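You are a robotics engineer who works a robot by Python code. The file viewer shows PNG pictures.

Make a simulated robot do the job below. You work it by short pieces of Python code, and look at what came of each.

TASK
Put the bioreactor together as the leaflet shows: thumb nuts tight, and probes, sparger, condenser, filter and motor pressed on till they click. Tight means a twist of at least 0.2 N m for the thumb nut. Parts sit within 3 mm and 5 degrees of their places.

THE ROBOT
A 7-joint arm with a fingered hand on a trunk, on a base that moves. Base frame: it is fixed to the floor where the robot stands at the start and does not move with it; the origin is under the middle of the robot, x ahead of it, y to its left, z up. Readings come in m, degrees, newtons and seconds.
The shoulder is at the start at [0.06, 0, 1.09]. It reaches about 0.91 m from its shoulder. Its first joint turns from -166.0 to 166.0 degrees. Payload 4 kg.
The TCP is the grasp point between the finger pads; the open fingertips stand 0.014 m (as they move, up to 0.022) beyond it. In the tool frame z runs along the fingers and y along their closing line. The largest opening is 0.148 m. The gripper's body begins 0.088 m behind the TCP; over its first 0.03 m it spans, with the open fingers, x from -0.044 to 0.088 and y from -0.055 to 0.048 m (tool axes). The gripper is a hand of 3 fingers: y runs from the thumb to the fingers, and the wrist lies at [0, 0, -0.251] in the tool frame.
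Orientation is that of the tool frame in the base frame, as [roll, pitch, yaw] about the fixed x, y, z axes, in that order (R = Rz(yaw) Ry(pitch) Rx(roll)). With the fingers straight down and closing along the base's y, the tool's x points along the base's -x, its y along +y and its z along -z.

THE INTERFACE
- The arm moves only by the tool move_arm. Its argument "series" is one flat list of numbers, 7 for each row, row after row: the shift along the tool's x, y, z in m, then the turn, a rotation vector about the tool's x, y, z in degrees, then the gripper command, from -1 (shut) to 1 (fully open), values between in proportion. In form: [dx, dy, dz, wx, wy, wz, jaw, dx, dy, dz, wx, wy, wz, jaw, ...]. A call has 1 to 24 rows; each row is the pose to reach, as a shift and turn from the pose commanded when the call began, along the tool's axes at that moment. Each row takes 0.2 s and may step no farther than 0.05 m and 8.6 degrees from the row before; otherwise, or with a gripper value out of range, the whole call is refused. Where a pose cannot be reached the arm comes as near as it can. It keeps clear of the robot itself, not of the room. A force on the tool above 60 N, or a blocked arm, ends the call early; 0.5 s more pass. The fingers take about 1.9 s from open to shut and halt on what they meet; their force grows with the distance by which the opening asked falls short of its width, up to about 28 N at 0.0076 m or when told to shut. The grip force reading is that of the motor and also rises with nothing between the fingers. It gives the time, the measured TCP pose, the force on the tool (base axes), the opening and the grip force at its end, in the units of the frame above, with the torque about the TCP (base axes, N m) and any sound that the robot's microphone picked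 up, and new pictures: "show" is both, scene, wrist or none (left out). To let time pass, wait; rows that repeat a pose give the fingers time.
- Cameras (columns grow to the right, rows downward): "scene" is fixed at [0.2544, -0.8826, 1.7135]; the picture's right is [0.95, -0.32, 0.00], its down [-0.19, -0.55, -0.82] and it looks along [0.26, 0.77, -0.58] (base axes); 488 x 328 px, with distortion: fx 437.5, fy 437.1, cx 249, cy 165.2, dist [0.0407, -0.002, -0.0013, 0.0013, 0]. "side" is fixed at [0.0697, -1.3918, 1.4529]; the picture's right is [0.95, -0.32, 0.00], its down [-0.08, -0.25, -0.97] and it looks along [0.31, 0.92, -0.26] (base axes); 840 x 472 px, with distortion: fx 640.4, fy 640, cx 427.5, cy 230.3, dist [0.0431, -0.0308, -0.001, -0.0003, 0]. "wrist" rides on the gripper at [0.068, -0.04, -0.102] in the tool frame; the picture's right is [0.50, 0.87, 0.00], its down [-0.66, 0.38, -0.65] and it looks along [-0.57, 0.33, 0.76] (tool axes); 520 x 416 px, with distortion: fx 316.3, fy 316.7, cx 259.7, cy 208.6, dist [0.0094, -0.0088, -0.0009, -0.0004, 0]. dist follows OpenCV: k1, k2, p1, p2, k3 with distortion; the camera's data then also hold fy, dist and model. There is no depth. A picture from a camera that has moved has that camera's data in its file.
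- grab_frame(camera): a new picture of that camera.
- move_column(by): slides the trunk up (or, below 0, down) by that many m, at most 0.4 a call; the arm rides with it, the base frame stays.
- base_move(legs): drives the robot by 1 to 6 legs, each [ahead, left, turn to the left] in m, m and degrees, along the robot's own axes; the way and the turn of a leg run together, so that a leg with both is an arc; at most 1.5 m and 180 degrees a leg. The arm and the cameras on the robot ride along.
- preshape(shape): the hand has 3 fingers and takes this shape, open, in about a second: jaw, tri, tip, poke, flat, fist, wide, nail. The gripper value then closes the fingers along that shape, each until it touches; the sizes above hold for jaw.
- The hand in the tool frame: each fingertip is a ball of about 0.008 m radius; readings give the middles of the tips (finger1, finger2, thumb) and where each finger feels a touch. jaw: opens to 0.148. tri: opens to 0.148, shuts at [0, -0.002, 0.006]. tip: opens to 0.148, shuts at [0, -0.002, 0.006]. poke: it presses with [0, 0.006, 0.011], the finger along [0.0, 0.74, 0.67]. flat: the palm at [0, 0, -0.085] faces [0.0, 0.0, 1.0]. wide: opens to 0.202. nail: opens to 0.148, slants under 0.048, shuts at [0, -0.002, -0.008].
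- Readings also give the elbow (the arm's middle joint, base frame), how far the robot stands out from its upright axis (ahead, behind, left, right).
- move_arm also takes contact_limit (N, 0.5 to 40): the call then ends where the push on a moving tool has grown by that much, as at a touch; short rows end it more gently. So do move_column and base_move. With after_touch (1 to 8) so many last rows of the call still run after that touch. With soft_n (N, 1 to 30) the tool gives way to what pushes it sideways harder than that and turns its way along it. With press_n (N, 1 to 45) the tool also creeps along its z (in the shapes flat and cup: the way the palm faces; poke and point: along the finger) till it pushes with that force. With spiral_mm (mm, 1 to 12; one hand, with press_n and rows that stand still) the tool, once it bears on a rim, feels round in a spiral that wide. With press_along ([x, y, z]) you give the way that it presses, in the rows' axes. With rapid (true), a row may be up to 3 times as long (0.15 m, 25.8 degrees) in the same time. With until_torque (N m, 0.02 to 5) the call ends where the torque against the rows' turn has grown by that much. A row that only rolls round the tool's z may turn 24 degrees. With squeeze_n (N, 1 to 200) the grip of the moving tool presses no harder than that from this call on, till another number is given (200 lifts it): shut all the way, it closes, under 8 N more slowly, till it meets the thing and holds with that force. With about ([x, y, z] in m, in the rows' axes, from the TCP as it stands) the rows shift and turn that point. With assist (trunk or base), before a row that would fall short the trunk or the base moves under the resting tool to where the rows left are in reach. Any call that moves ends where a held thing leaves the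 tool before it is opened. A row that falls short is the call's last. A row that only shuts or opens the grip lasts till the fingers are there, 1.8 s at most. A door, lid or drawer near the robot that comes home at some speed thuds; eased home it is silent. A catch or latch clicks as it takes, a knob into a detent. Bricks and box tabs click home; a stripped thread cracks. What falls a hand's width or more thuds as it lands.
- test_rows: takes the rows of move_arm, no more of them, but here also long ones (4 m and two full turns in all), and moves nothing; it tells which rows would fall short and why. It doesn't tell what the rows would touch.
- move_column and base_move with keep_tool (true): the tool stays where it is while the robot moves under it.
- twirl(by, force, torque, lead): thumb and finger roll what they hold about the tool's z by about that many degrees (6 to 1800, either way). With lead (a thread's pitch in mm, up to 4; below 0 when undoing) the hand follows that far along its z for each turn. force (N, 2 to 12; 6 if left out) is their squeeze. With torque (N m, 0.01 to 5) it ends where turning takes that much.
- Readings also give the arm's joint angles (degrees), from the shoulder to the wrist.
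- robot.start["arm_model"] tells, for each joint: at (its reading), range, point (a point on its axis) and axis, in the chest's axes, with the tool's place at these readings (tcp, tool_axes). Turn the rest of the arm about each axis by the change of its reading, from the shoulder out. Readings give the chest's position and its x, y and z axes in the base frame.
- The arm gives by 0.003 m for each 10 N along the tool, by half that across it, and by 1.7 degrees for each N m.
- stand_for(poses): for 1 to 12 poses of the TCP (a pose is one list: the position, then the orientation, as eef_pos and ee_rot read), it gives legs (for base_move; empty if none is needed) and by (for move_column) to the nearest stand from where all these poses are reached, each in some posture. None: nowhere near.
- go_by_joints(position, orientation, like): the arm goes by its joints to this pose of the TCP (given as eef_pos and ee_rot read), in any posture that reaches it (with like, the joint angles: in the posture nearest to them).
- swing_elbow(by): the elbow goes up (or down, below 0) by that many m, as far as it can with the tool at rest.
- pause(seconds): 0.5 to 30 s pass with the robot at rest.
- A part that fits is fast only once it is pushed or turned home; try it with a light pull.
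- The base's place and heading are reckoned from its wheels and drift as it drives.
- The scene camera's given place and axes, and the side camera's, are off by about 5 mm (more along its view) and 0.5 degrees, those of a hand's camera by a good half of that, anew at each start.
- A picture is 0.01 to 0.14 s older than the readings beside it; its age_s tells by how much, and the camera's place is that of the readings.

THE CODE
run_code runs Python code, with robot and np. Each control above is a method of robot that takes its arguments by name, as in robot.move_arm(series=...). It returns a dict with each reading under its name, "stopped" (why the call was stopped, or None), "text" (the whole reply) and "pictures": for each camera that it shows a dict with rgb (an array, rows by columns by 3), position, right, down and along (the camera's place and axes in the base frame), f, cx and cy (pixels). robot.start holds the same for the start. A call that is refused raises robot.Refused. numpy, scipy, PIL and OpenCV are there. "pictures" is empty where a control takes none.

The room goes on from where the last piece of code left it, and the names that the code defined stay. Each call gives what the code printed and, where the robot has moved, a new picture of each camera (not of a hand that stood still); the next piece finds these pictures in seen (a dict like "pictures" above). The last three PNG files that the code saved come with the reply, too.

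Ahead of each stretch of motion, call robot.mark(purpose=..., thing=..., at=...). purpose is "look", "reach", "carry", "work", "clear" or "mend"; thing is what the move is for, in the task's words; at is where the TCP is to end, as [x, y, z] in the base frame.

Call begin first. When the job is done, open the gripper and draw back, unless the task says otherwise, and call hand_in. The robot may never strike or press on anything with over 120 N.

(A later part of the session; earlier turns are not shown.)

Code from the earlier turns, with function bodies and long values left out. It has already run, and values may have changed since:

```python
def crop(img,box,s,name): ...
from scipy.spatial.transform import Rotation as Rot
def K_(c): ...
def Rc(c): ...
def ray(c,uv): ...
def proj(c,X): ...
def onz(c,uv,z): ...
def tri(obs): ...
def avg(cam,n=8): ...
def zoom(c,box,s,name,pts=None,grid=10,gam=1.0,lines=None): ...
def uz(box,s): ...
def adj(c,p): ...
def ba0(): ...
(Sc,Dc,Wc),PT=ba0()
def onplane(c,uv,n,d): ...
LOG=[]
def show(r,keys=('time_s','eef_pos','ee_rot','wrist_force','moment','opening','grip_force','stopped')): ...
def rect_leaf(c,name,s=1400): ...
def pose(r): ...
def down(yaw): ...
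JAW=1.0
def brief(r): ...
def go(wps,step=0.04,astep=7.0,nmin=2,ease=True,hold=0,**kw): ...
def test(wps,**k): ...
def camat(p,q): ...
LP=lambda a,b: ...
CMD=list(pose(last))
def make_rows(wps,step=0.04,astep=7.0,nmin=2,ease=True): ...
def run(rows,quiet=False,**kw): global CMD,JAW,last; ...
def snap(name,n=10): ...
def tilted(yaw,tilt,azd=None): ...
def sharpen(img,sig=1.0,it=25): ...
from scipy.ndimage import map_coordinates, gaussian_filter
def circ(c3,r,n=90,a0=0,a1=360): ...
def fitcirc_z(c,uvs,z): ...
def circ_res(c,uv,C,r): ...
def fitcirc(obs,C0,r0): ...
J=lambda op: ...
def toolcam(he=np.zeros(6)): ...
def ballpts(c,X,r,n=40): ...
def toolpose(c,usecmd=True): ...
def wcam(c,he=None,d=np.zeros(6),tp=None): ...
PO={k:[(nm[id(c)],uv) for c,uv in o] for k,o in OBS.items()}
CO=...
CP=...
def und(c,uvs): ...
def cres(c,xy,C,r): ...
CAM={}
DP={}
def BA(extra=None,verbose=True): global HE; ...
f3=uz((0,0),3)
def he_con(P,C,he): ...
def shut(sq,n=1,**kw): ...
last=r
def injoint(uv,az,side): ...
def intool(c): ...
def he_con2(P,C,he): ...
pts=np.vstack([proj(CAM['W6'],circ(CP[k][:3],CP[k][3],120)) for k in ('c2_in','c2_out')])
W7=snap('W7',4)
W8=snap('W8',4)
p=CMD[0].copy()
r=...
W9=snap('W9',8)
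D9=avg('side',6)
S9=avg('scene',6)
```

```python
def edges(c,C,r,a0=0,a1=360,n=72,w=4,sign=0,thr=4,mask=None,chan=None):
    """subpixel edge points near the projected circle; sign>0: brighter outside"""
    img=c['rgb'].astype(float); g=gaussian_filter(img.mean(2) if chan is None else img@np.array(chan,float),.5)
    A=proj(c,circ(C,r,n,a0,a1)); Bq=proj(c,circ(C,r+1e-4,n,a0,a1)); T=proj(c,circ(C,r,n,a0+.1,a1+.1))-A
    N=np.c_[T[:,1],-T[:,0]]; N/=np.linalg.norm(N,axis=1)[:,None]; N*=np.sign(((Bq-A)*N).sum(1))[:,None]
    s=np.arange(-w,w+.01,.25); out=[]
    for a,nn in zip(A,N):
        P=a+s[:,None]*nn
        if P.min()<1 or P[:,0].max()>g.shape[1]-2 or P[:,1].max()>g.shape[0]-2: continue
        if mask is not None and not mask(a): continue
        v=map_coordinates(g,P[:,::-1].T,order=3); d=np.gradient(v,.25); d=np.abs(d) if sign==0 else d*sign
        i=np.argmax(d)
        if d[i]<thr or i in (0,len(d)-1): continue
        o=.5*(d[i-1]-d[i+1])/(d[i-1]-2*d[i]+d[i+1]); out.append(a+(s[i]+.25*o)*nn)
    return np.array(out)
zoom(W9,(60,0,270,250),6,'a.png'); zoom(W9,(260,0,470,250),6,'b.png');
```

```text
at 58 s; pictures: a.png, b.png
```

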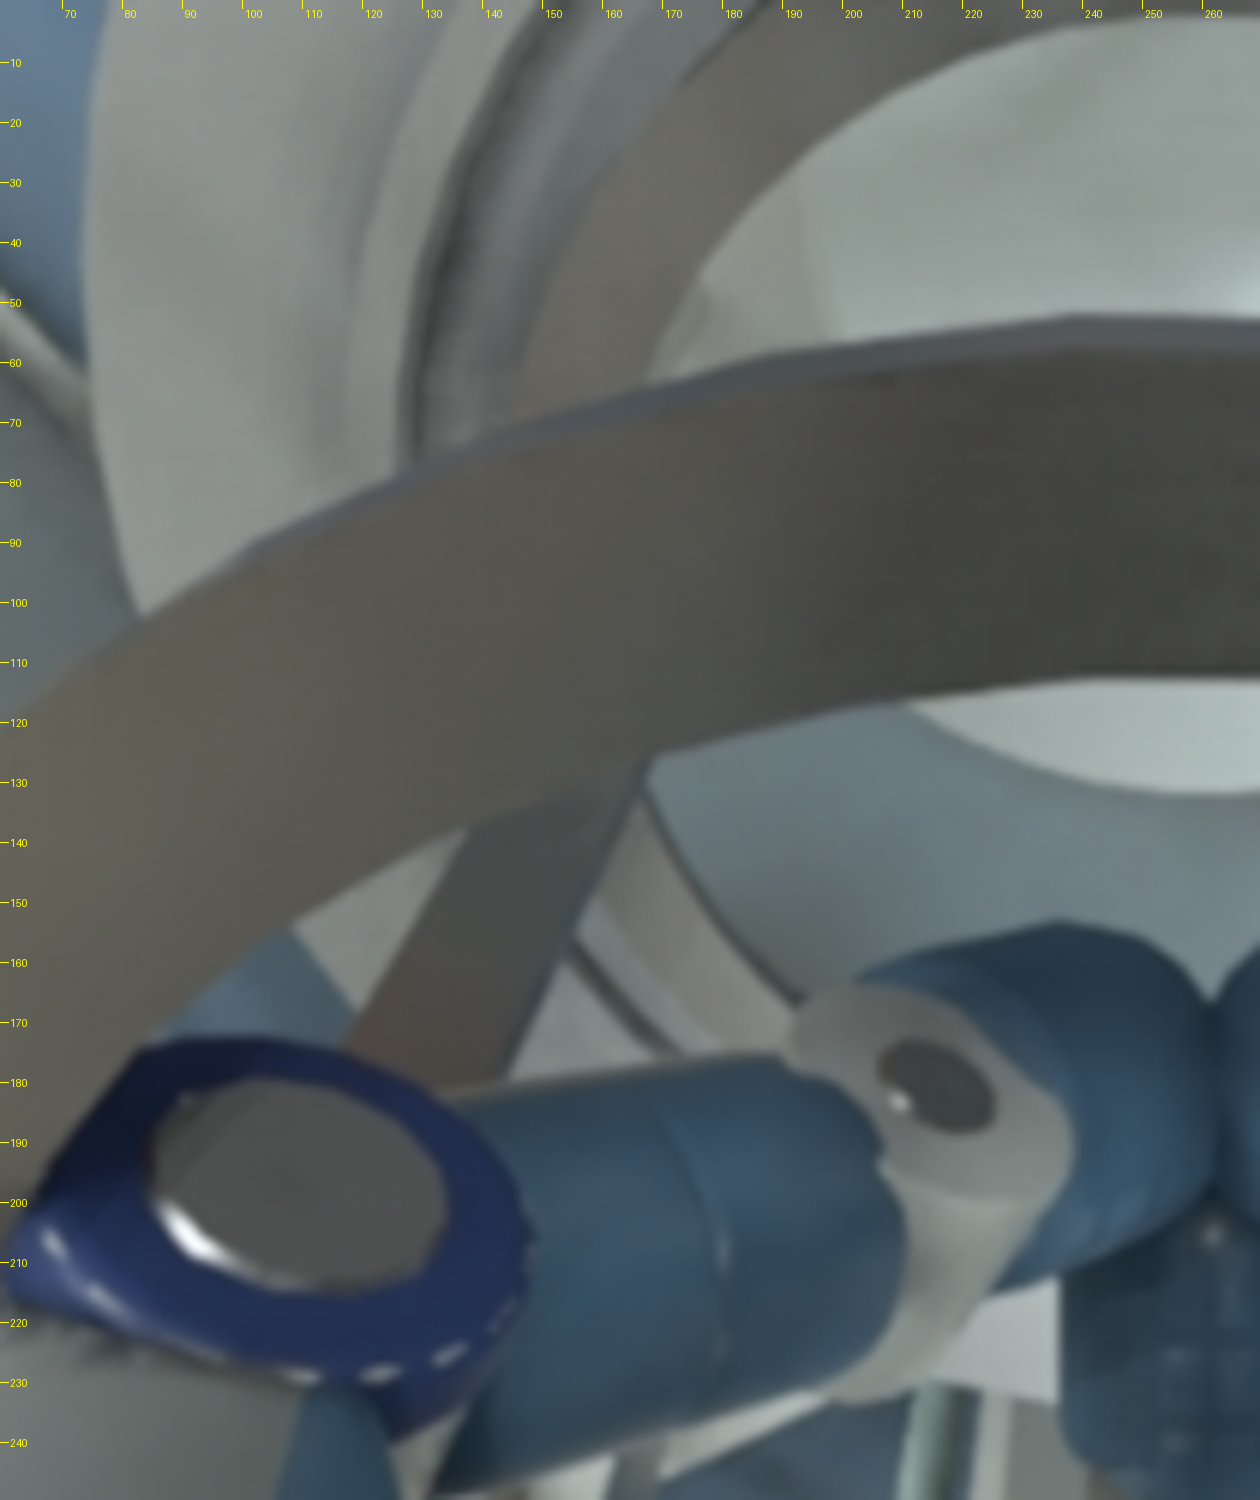

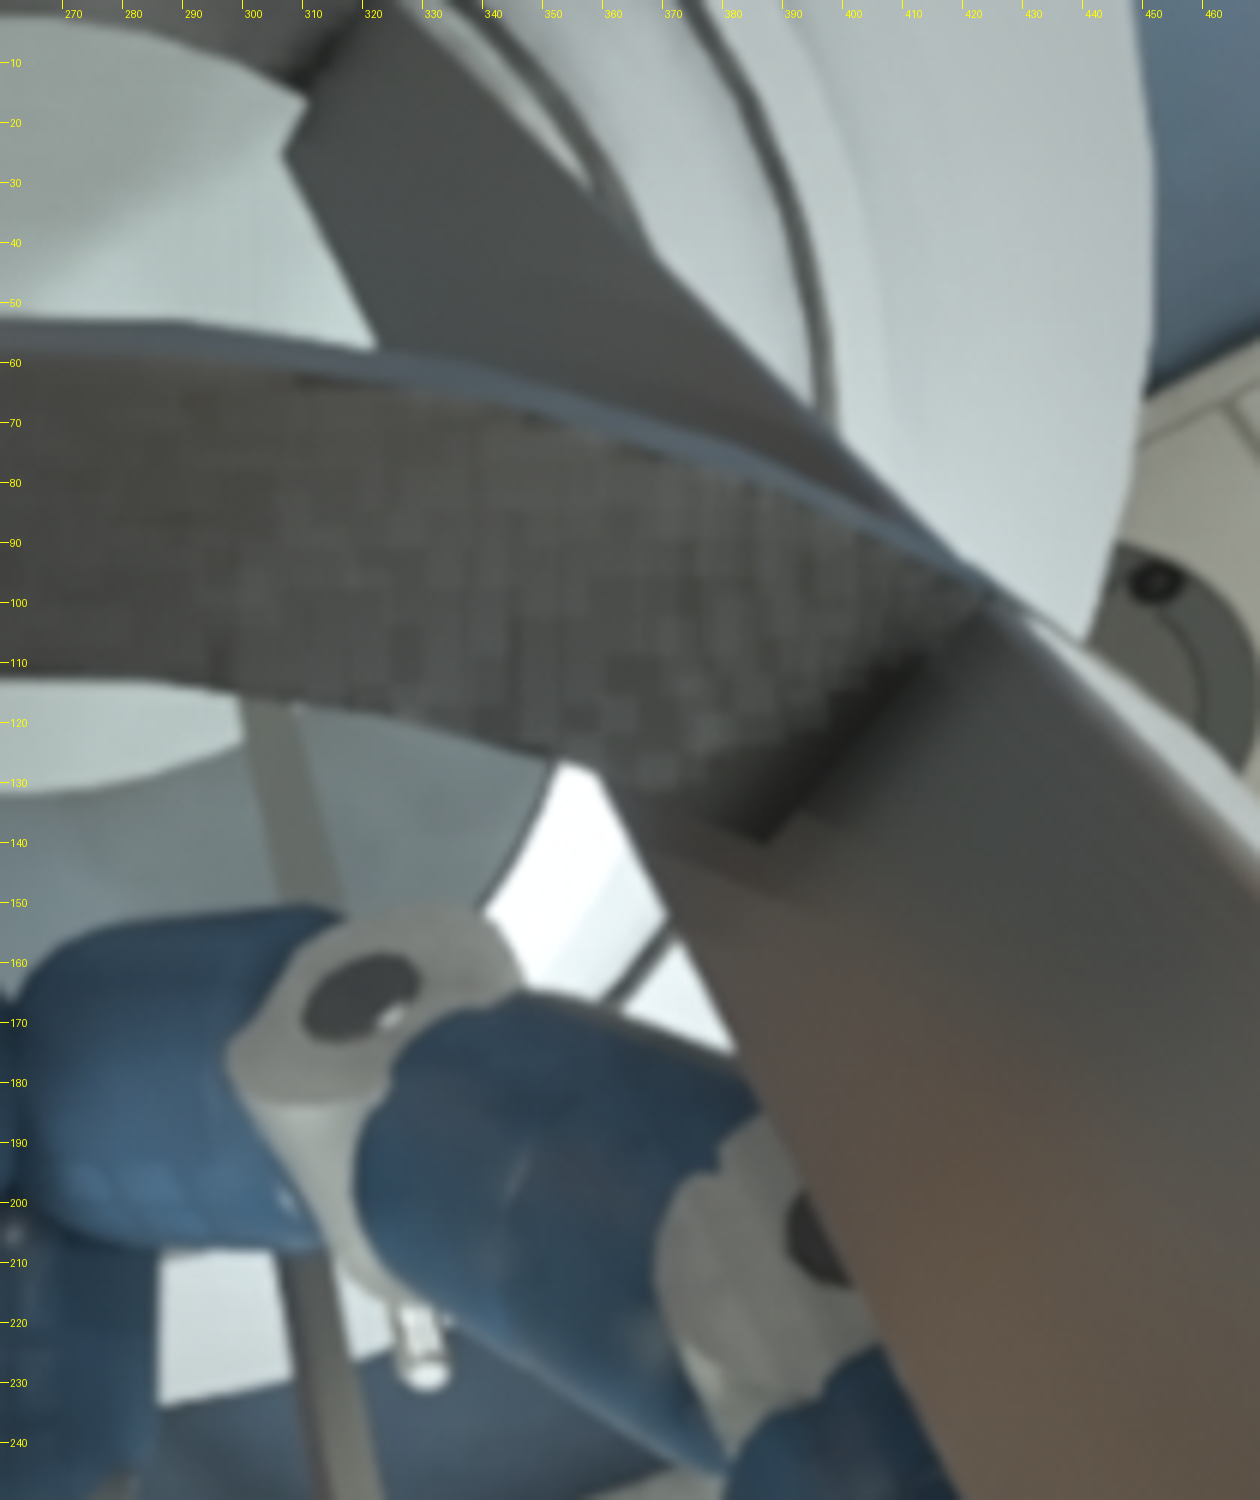

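```python
la=uz((60,0),6); lb=uz((260,0),6)
CO['v_out'].append(('W9',[la(*p) for p in [(108,10),(91,130),(83,280),(92,420),(118,540),(137,610),(295,932),(355,1010),(920,1382),(1050,1402)]]+[lb(*p) for p in [(1133,10),(1153,160),(1152,330),(1135,480),(1110,570),(1090,635),(165,1405),(288,1380),(360,1358)]]))
CO['v_lip']=[('W9',[la(*p) for p in [(518,5),(462,130),(415,270),(396,420),(562,960),(620,1020),(658,1052)]]+[lb(*p) for p in [(712,3),(770,100),(815,220),(836,350),(840,420),(678,938),(622,1010)]])]
CP['v_lip']=np.array([.667,.113,.967,.074])
CO['lo_in']=[('W9',[la(*p) for p in [(648,375),(700,275),(790,165),(880,100),(1000,45),(1150,16),(640,790),(690,880),(740,950),(790,1005)]]+[lb(*p) for p in [(100,22),(200,52),(300,95),(560,765),(530,835),(490,905)]])]
CP['lo_in']=np.array([.667,.113,.98,.052])
PO['studC_top'].append(('W9',lb(427,1374)))
PO['red_top'].append(('W9',f3(600,1051))); PO['orange_top'].append(('W9',f3(458,1199))); PO['blue_top'].append(('W9',f3(376,1134)))
CO['up9']=[('W9',[f3(*p) for p in [(510,378),(620,351),(730,339),(850,339),(950,351),(1050,378),(420,412),(330,460),(260,510),(400,1018),(500,1068),(600,1100),(690,1114),(880,1114),(960,1100),(1100,1062),(1180,1020)]])]
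CP['up9']=np.array([.667,.113,1.085,.052])
def he_con3(P,C,he):
    p,q=W9['tp']; t=q.inv().apply(C['up9'][:3]-p)
    return np.r_[he_con2(P,C,he),(C['lo_in'][3]-C['c_in'][3])/.0002,(C['up9'][3]-C['c_in'][3])/.0002,(C['v_lip'][:2]-C['v_out'][:2])/.0002,(C['v_lip'][2]-C['v_out'][2]-.003)/.002,(t-[.0003,-.0007,-.0445])/[.0007,.0007,.0015]]
sp,sc=BA(he_con3)
for k in CP: print(k,CP[k],(sc[k]*1e3).round(1))
print(W9['tp'][0]+DP['W9'][:3],W9['cmd'][0])
for k in ('studA_top','studB_top','studC_top','tray_near','stand_c1','red_top','orange_top','blue_top'): print(k,PT[k])
```

```text
rms 0.74 HE mm [-3.2  2.   4.7] +- [0.6 0.5 1.4] deg [ 0.23 -0.04 -0.2 ]
D [-6.6  3.6  5.3] [ 0.08  0.32 -0.17]
S [-4.8  5.4  3.9] [-0.22  0.49  0.01]
W0 [-2.2 -2.   0.1] [ 0.07  0.08 -0.05]
W1 [ 0.2 -0.   0.2] [-0.06 -0.02  0.03]
W3 [-0.2  0.4 -0. ] [0.06 0.06 0.02]
W4 [ 0.5 -0.3  0.5] [ 0.05 -0.08  0.01]
W5 [ 0.   0.  -0.2] [-0.08  0.05 -0.  ]
W6 [-0.  -0.   0.2] [-0.06 -0.14  0.  ]
W9 [-0.2 -0.1 -0.8] [-0.06  0.11  0.04]
v_in [0.6663 0.1123 0.9631 0.0616] [0.9 0.6 1.7 0.3]
v_mid [0.6692 0.114  0.9608 0.0737] [1.  0.6 1.9 0.4]
v_out [0.6679 0.1133 0.9626 0.1005] [0.7 0.4 1.5 0.4]
c_out [0.8571 0.1342 0.8957 0.0607] [0.8 0.5 1.5 0.2]
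c_in [0.8569 0.1343 0.8958 0.0518] [0.7 0.5 1.5 0.2]
oring [0.5139 0.5286 0.8001 0.0698] [1.6 3.2 3.3 0.6]
c2_in [0.8579 0.1474 0.8959 0.052 ] [0.8 0.5 1.4 0.3]
c2_out [0.8582 0.1471 0.8956 0.0607] [0.8 0.5 1.4 0.3]
v_lip [0.6678 0.1134 0.9637 0.0751] [0.7 0.4 1.7 0.5]
lo_in [0.6651 0.1122 0.9748 0.0518] [0.7 0.5 1.6 0.3]
up9 [0.6662 0.1128 1.0845 0.0519] [0.6 0.4 1.3 0.3]
[0.667  0.1131 1.0384] [0.667  0.1135 1.04  ]
studA_top [0.6564 0.0262 0.9792]
studB_top [0.6084 0.177  0.9797]
studC_top [0.7535 0.1392 0.9797]
tray_near [0.4281 0.3352 0.7897]
stand_c1 [ 0.6155 -0.0895  0.787 ]
red_top [ 0.8695 -0.0024  0.9939]
orange_top [ 0.8844 -0.0504  1.0279]
blue_top [ 0.8989 -0.0981  0.9989]
at 58 s; pictures: none, as the robot has not moved
```

```python
q=Rot.from_rotvec([.004,-.007,0])*CMD[1]
p=CMD[0]+np.array([.0022,.0008,0])
go([(p+[0,0,-.003],q,None)],quiet=True)
r=go([([p[0],p[1],1.005],q,None)],step=.005,ease=False,contact_limit=3)
```

```text
time_s: 63.4 | eef_pos: [0.6681, 0.1125, 1.0032] | ee_rot: [179.7, 0.1, 134.8] | wrist_force: [0.8, -0.2, -1.3] | moment: [0.0, 0.01, 0.0] | opening: 0.0131 | grip_force: 0.1 | touch: [[0.0448, 0.026, -0.0406], [-0.0439, 0.0278, -0.041], [0.0009, -0.0534, -0.0415]] | joint angles: [8.3, 13.7, 14.5, 123.0, -4.8, 43.3, -18.4] | joints allow a turn about the tool's z of: [200.0, -210.0]
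   meas-cmd mm [-1.1 -1.8 -1.8] deg [-0.09  0.12  0.2 ]
at 64 s; pictures: scene, wrist, side
```

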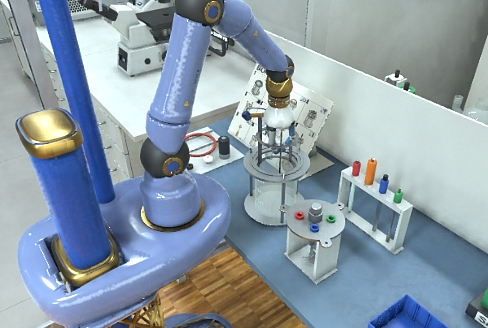

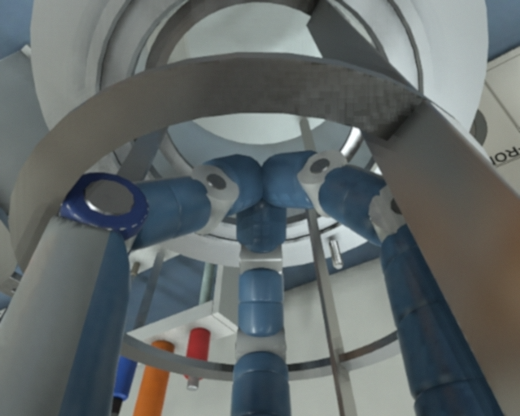

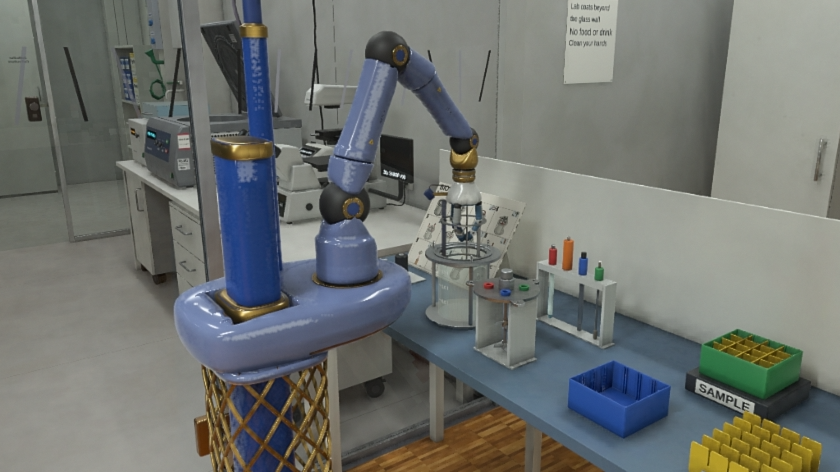

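```python
p=CMD[0].copy()
r=go([([p[0]+.0003,p[1]+.0005,.871],None,None)],step=.007,ease=False,contact_limit=3)
W10=snap('W10',2); zoom(W10,(0,0,520,416),2,'a.png',grid=20);
zoom(avg('side',3),(410,215,515,335),8,'b.png');
```

```text
time_s: 71.7 | eef_pos: [0.6692, 0.1128, 0.8696] | ee_rot: [179.6, 0.1, 134.8] | wrist_force: [0.2, 1.1, -2.1] | moment: [-0.01, 0.0, -0.02] | opening: 0.013 | grip_force: 0.1 | touch: [[0.0449, 0.0263, -0.0411], [-0.0442, 0.026, -0.0411], [0.0007, -0.0534, -0.0422]] | joint angles: [2.7, 32.9, 8.5, 126.1, -12.4, 21.2, -11.7] | joints allow a turn about the tool's z of: [250.0, -210.0]
   meas-cmd mm [-0.3 -2.  -1.4] deg [-0.02  0.05  0.2 ]
at 75 s; pictures: scene, wrist, side, a.png, b.png
```

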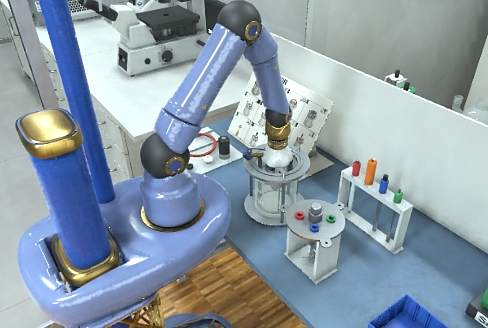

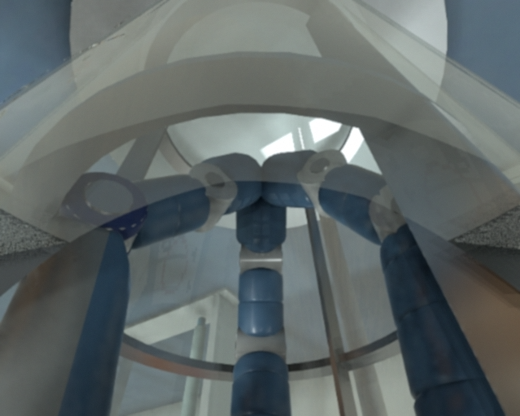

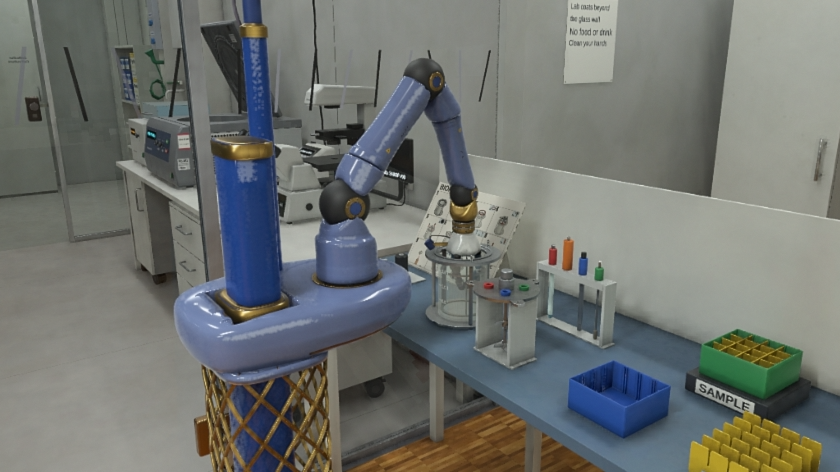

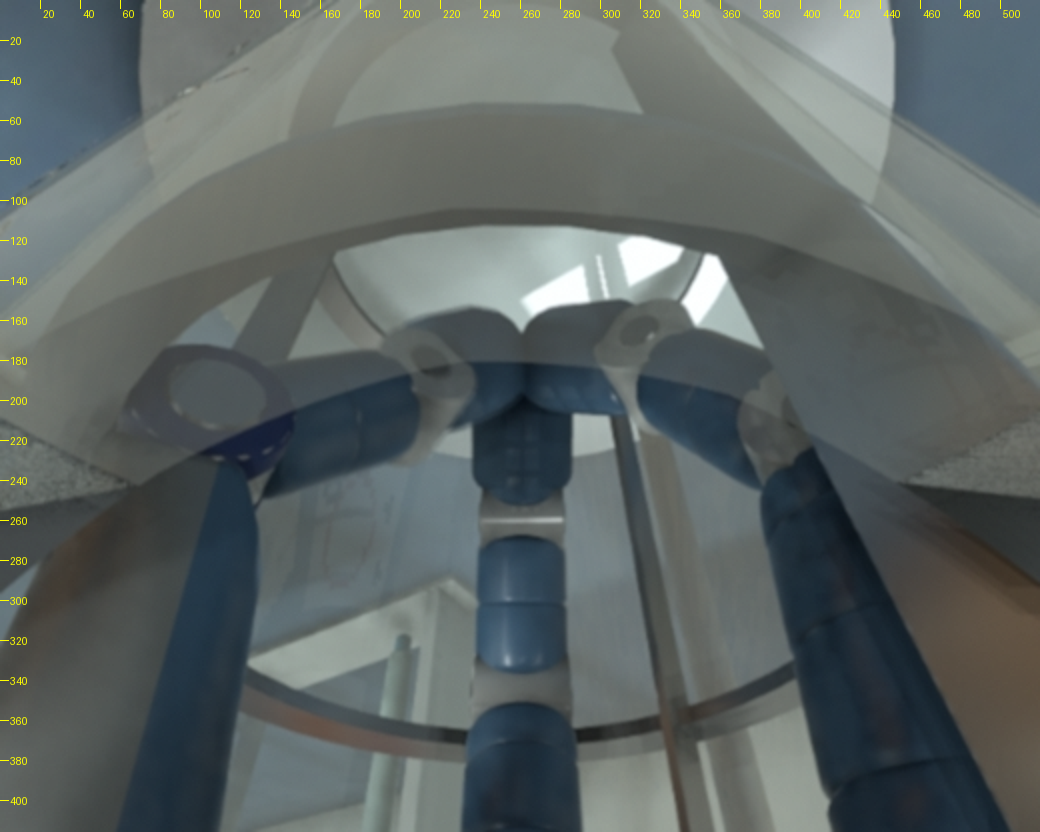

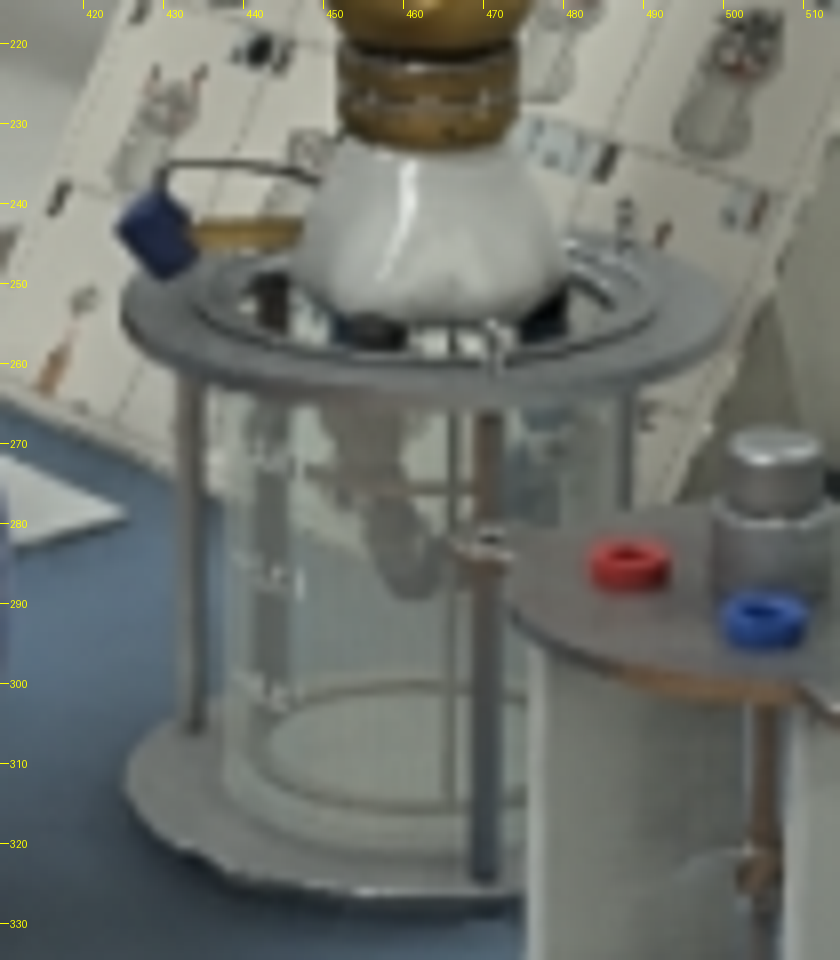

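```python
robot.mark(purpose='clear',thing='baffle cage',at=[.669,.115,1.03])
r=run([[0,0,0,0,0,0,-1]],squeeze_n=8)
p=CMD[0].copy()
r=go([([p[0],p[1],.90],None,None),([p[0],p[1],1.03],None,None)],step=.025)
W11=snap('W11',8); zoom(W11,(0,0,520,416),3,'a.png',grid=20);
zoom(avg('side',6),(410,215,515,335),8,'b.png');
```

```text
time_s: 77.0 | eef_pos: [0.6698, 0.1135, 0.8708] | ee_rot: [179.6, 0.1, 134.8] | wrist_force: [-0.3, 0.3, -0.2] | mean force: [0.08, -0.18, 0.02] | moment: [0.01, -0.03, 0.01] | opening: 0.0002 | grip_force: 4.5 | joint angles: [2.7, 32.8, 8.5, 126.2, -12.4, 21.3, -11.7] | joints allow a turn about the tool's z of: [250.0, -210.0]
   meas-cmd mm [ 0.3 -1.3 -0.2] deg [-0.02  0.05  0.2 ]
time_s: 78.9 | eef_pos: [0.6693, 0.1142, 1.0294] | ee_rot: [179.6, 0.1, 134.8] | wrist_force: [0.4, -1.2, 0.9] | moment: [0.03, 0.01, -0.03] | opening: 0.0002 | grip_force: 7.7 | joint angles: [8.6, 10.9, 14.7, 121.3, -3.6, 47.7, -19.5] | joints allow a turn about the tool's z of: [200.0, -160.0]
   meas-cmd mm [-0.2 -0.6 -0.6] deg [-0.02  0.05  0.2 ]
at 79 s; pictures: scene, wrist, side, a.png, b.png
```

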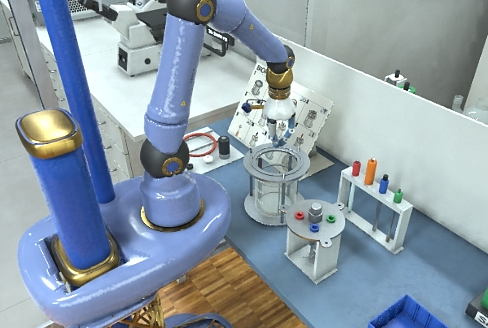

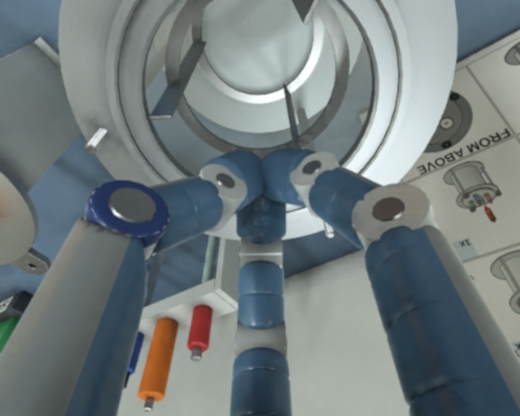

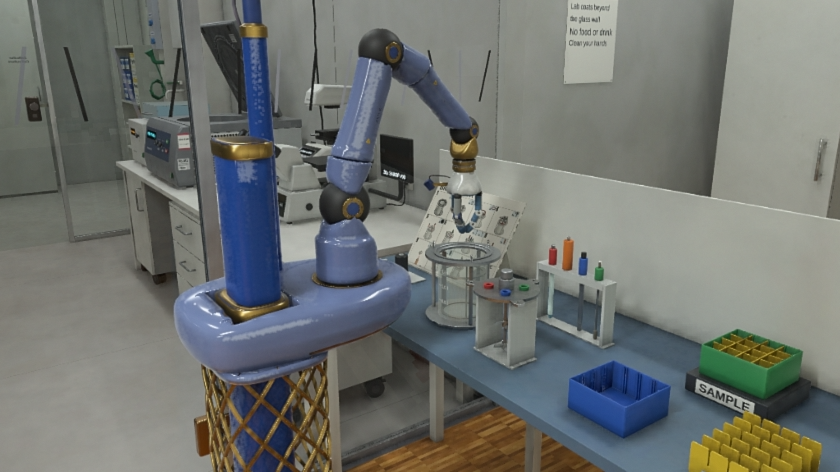

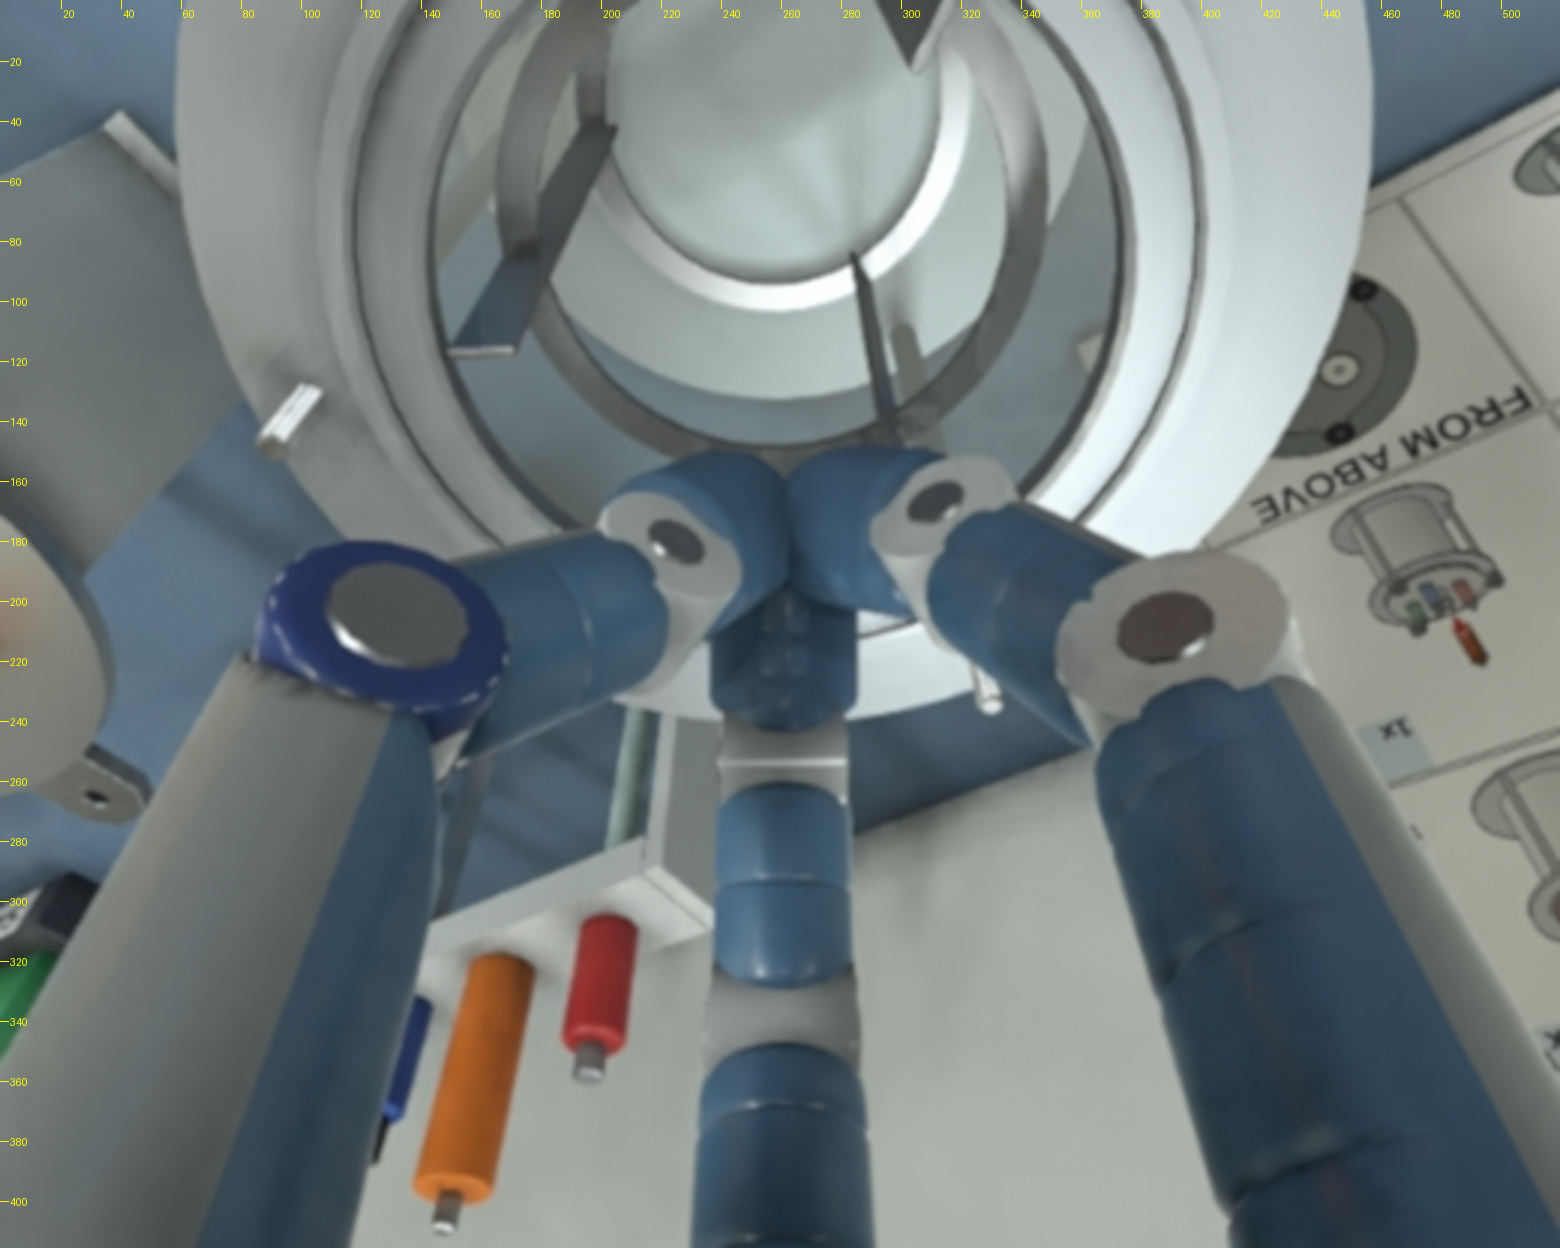

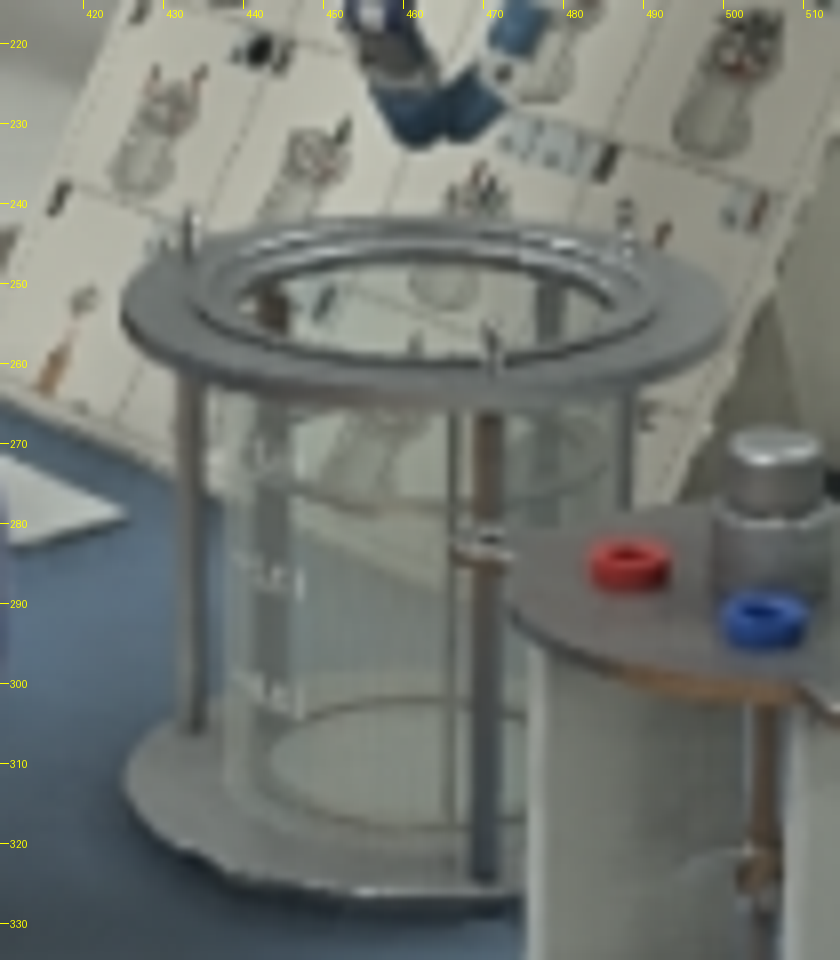

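```python
PO['studC_top'].append(('W11',f3(989,704))); PO['studA_top'].append(('W11',f3(272,447)))
PO['red_top'].append(('W11',f3(589,1073))); PO['orange_top'].append(('W11',f3(444,1226))); PO['ear2'].append(('W11',f3(96,797)))
robot.mark(purpose='reach',thing='O-ring',at=[.514,.529,.805])
def preshape(s):
    global last,JAW
    r=robot.preshape(shape=s); last=r; JAW=1.0; brief(r); print(r['fingertips']); return r
preshape('wide')
JW=lambda op: op/0.101-1
r=go([([.57,.38,1.0],down(153),JW(.19)),([.514,.529,.89],down(162),JW(.176))],hold=1); print(r['fingertips'])
W12=snap('W12',8); zoom(W12,(0,0,520,416),3,'a.png',grid=20);
```

```text
time_s: 79.8 | eef_pos: [0.669, 0.114, 1.0294] | ee_rot: [179.6, 0.1, 134.8] | wrist_force: [-0.7, -0.3, -0.4] | moment: [-0.01, 0.03, 0.0] | opening: 0.1624 | grip_force: 0.1 | joint angles: [8.6, 10.9, 14.7, 121.3, -3.6, 47.7, -19.5]
[[0.0895, 0.0517, -0.0063], [-0.0916, 0.0531, -0.008], [-0.0004, -0.1001, -0.0053]]
time_s: 83.7 | eef_pos: [0.5137, 0.5245, 0.8893] | ee_rot: [-179.9, 0.2, 162.0] | wrist_force: [-0.7, 0.1, -0.2] | moment: [0.04, -0.01, 0.02] | opening: 0.175 | grip_force: 0.0 | joint angles: [-41.9, 57.6, 22.8, 71.5, -23.6, 55.5, 13.4] | joints allow a turn about the tool's z of: [200.0, -200.0]
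   meas-cmd mm [-0.3 -4.5 -0.7] deg [-0.16 -0.16 -0.  ]
[[0.0828, 0.0479, -0.0026], [-0.0835, 0.0483, -0.0027], [0.0004, -0.0964, -0.0024]]
at 84 s; pictures: scene, wrist, side, a.png
```

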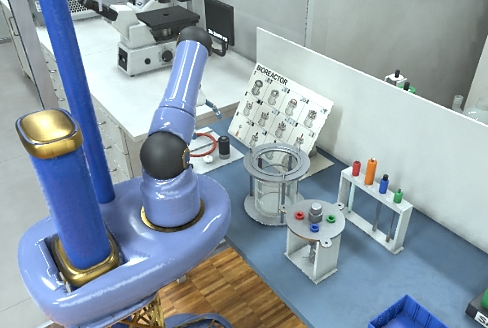

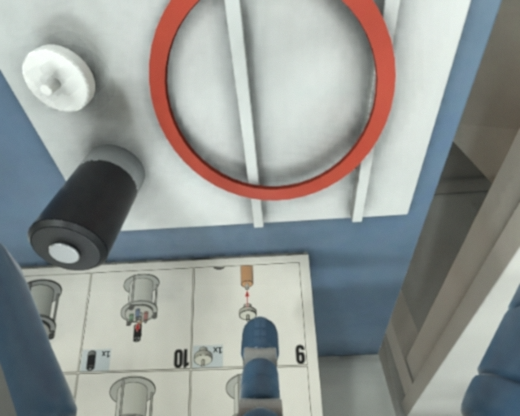

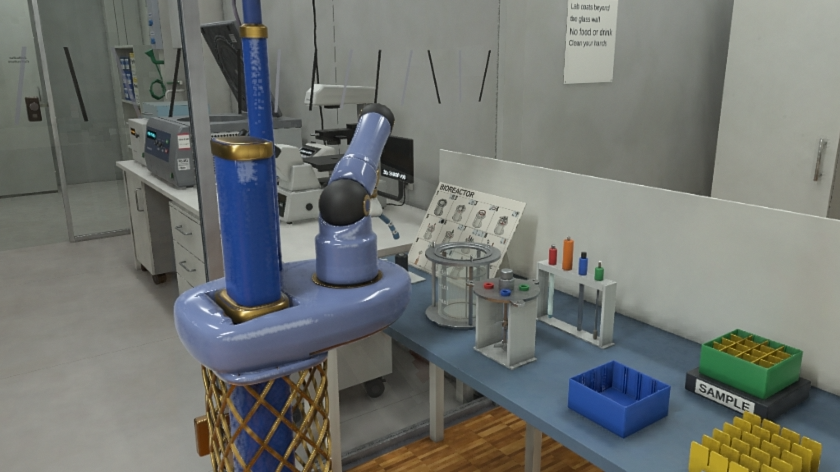

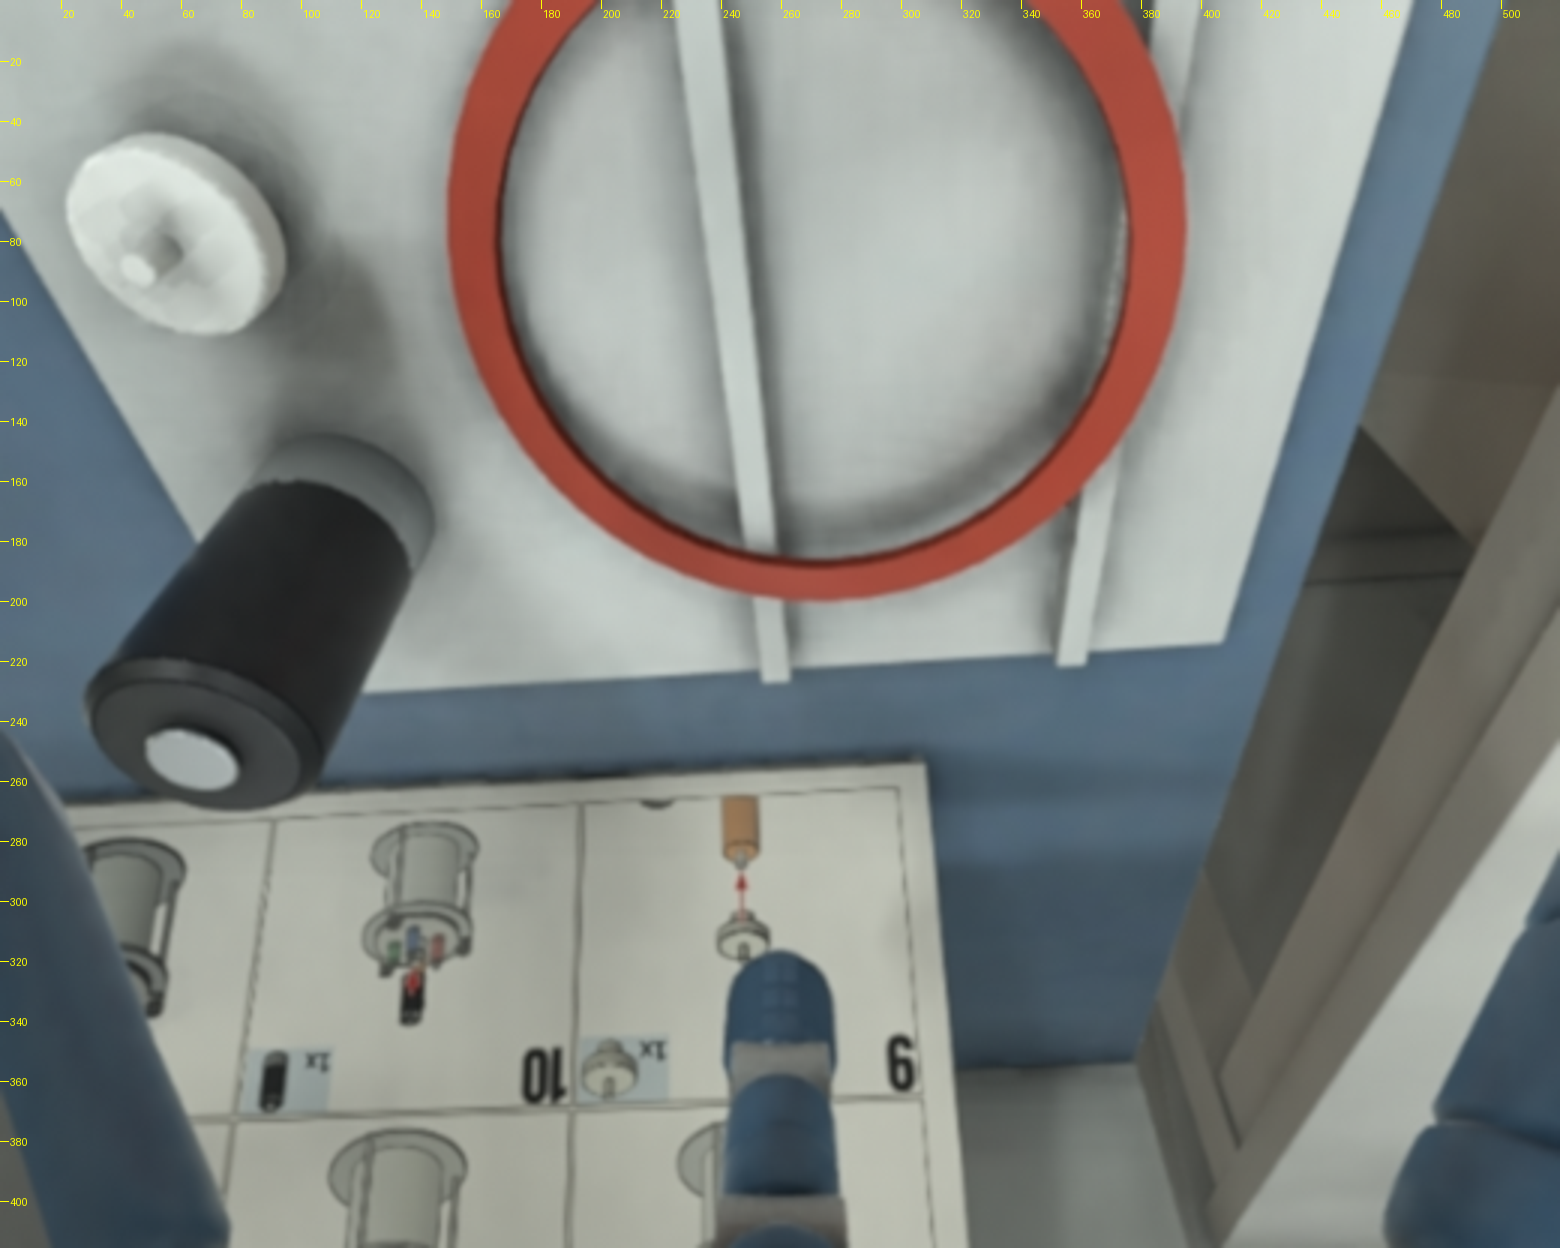

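```python
def blend(g,ga):
    global CMD
    pm,qm=pose(last); CMD=[CMD[0]+g*(pm-CMD[0]),Rot.from_rotvec(ga*(qm*CMD[1].inv()).as_rotvec())*CMD[1]]
def run(rows,quiet=False,**kw):
    global last,JAW,CMD
    rows=np.array(rows,float).reshape(-1,7)
    r=robot.move_arm(series=[float(x) for x in rows.ravel()],**kw); last=r; JAW=float(rows[-1,6]); LOG.append(r['text'])
    p0,q0=CMD; CMD=[p0+q0.apply(rows[-1,:3]),q0*Rot.from_rotvec(rows[-1,3:6],degrees=True)]
    pm,qm=pose(r); e=pm-CMD[0]; ea=(qm*CMD[1].inv()).as_rotvec(degrees=True)
    if not quiet: brief(r); print('   meas-cmd mm',(e*1000).round(1),'deg',ea.round(2))
    if r['stopped'] or any(k in kw for k in ('press_n','soft_n','about')) or np.linalg.norm(e)>0.008: 
        CMD=[pm,qm]; print('   (CMD reset)')
    elif np.linalg.norm(r['wrist_force'])<4:
        L=np.linalg.norm(rows[-1,:3]); blend(.15+.55*min(1,L/.3),.3)
    return r
blend(.75,.3); W12['cmd']=tuple(CMD)
CO['o_out']=[('W12',[f3(*p) for p in [(510,2),(465,110),(447,220),(462,335),(520,455),(620,545),(720,586),(820,601),(930,585),(1040,520),(1120,430),(1172,320),(1187,220),(1172,110),(1118,2)]])]
CO['o_in']=[('W12',[f3(*p) for p in [(590,3),(520,105),(497,220),(508,325),(560,430),(640,510),(730,555),(820,568),(920,553),(1020,495),(1090,410),(1126,310),(1133,220),(1110,110),(1030,3)]])]
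CP['o_out']=np.array([.514,.529,.803,.074]); CP['o_in']=np.array([.514,.529,.803,.064])
PO['motor_top'].append(('W12',f3(192,759))); PO['filter_top'].append(('W12',f3(138,269))); PO['tray_far'].append(('W12',f3(1224,642))); PO['leaf_bl'].append(('W12',f3(926,764)))
def he_con4(P,C,he):
    return np.r_[he_con3(P,C,he),(C['o_out'][:3]-C['o_in'][:3])/.0003,(C['oring'][:2]-C['o_in'][:2])/.0005,(C['oring'][2]-C['o_in'][2]+.001)/.001]
sp,sc=BA(he_con4)
for k in ('oring','o_in','o_out','v_out','v_lip'): print(k,CP[k],(sc[k]*1e3).round(1))
for k in ('studA_top','studB_top','studC_top','tray_near','tray_far','tray_right','leaf_bl','motor_top','filter_top','nut1','nut2','nut3'): print(k,PT[k],(sp[k]*1e3).round(1))
c=CAM['W12']
for z in (.794,.797): print([onz(c,f3(*p),z) for p in [(775,681),(700,2),(1071,664),(1175,2)]])
zoom(W12,(230,160,390,235),8,'a.png'); zoom(W11,(340,20,470,200),7,'b.png',pts=np.vstack([proj(CAM['W11'],circ([*CP['v_out'][:2],.9637],r,200)) for r in (.062,.066,.075,.08)]));
```

```text
rms 0.79 HE mm [-3.2  2.1  4.8] +- [0.6 0.5 1.4] deg [ 0.28 -0.03 -0.2 ]
D [-8.4  4.4  7.3] [-0.01  0.3  -0.22]
S [-6.1  6.4  4.6] [-0.27  0.46 -0.03]
W0 [-2.7 -1.9  0.4] [ 0.07  0.07 -0.07]
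W1 [0.1 0.  0.2] [-0.03 -0.02 -0.01]
W11 [ 0.2  0.2 -0.1] [ 0.03 -0.03 -0.01]
W12 [-0.1 -0.1  0. ] [-0.08  0.06 -0.02]
W3 [-0.2  0.3 -0. ] [0.05 0.06 0.01]
W4 [ 0.4 -0.4  0.5] [ 0.04 -0.08  0.01]
W5 [ 0.1  0.  -0.2] [-0.08  0.05 -0.  ]
W6 [-0.1 -0.   0.2] [-0.06 -0.15  0.  ]
W9 [-0.2 -0.1 -0.9] [-0.07  0.1   0.11]
oring [0.515  0.5319 0.7969 0.0702] [1.1 0.9 1.9 0.5]
o_in [0.5151 0.532  0.7982 0.0639] [1.1 0.7 2.1 0.6]
o_out [0.5154 0.5321 0.7983 0.0733] [1.1 0.7 2.1 0.6]
v_out [0.6679 0.1133 0.9624 0.1006] [0.7 0.4 1.5 0.3]
v_lip [0.6678 0.1133 0.9636 0.0751] [0.7 0.4 1.7 0.4]
studA_top [0.6558 0.0259 0.9799] [0.7 0.5 1.5]
studB_top [0.6084 0.177  0.9795] [0.9 0.9 1.8]
studC_top [0.7535 0.1391 0.9795] [1.6 0.5 2. ]
tray_near [0.4281 0.3356 0.789 ] [1.  1.4 2.2]
tray_far [0.5866 0.6676 0.787 ] [1.7 1.9 2.5]
tray_right [0.6647 0.4081 0.7892] [1.5 1.9 2.5]
leaf_bl [0.6527 0.6018 0.7879] [2.  1.3 2.3]
motor_top [0.5922 0.4319 0.8707] [1.  0.6 1.5]
filter_top [0.5239 0.4123 0.8201] [0.9 0.7 1.7]
nut1 [0.4522 0.3964 0.8051] [1.1 1.7 2.3]
nut2 [0.4252 0.4597 0.8047] [1.1 2.  2.4]
nut3 [0.3971 0.5428 0.8039] [1.6 4.3 3.5]
[array([0.622 , 0.5467, 0.794 ]), array([0.4678, 0.5009, 0.794 ]), array([0.5978, 0.6251, 0.794 ]), array([0.4507, 0.5799, 0.794 ])]
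[array([0.6192, 0.5462, 0.797 ]), array([0.4674, 0.5011, 0.797 ]), array([0.5953, 0.6233, 0.797 ]), array([0.4505, 0.5788, 0.797 ])]
at 84 s; pictures: a.png, b.png
```

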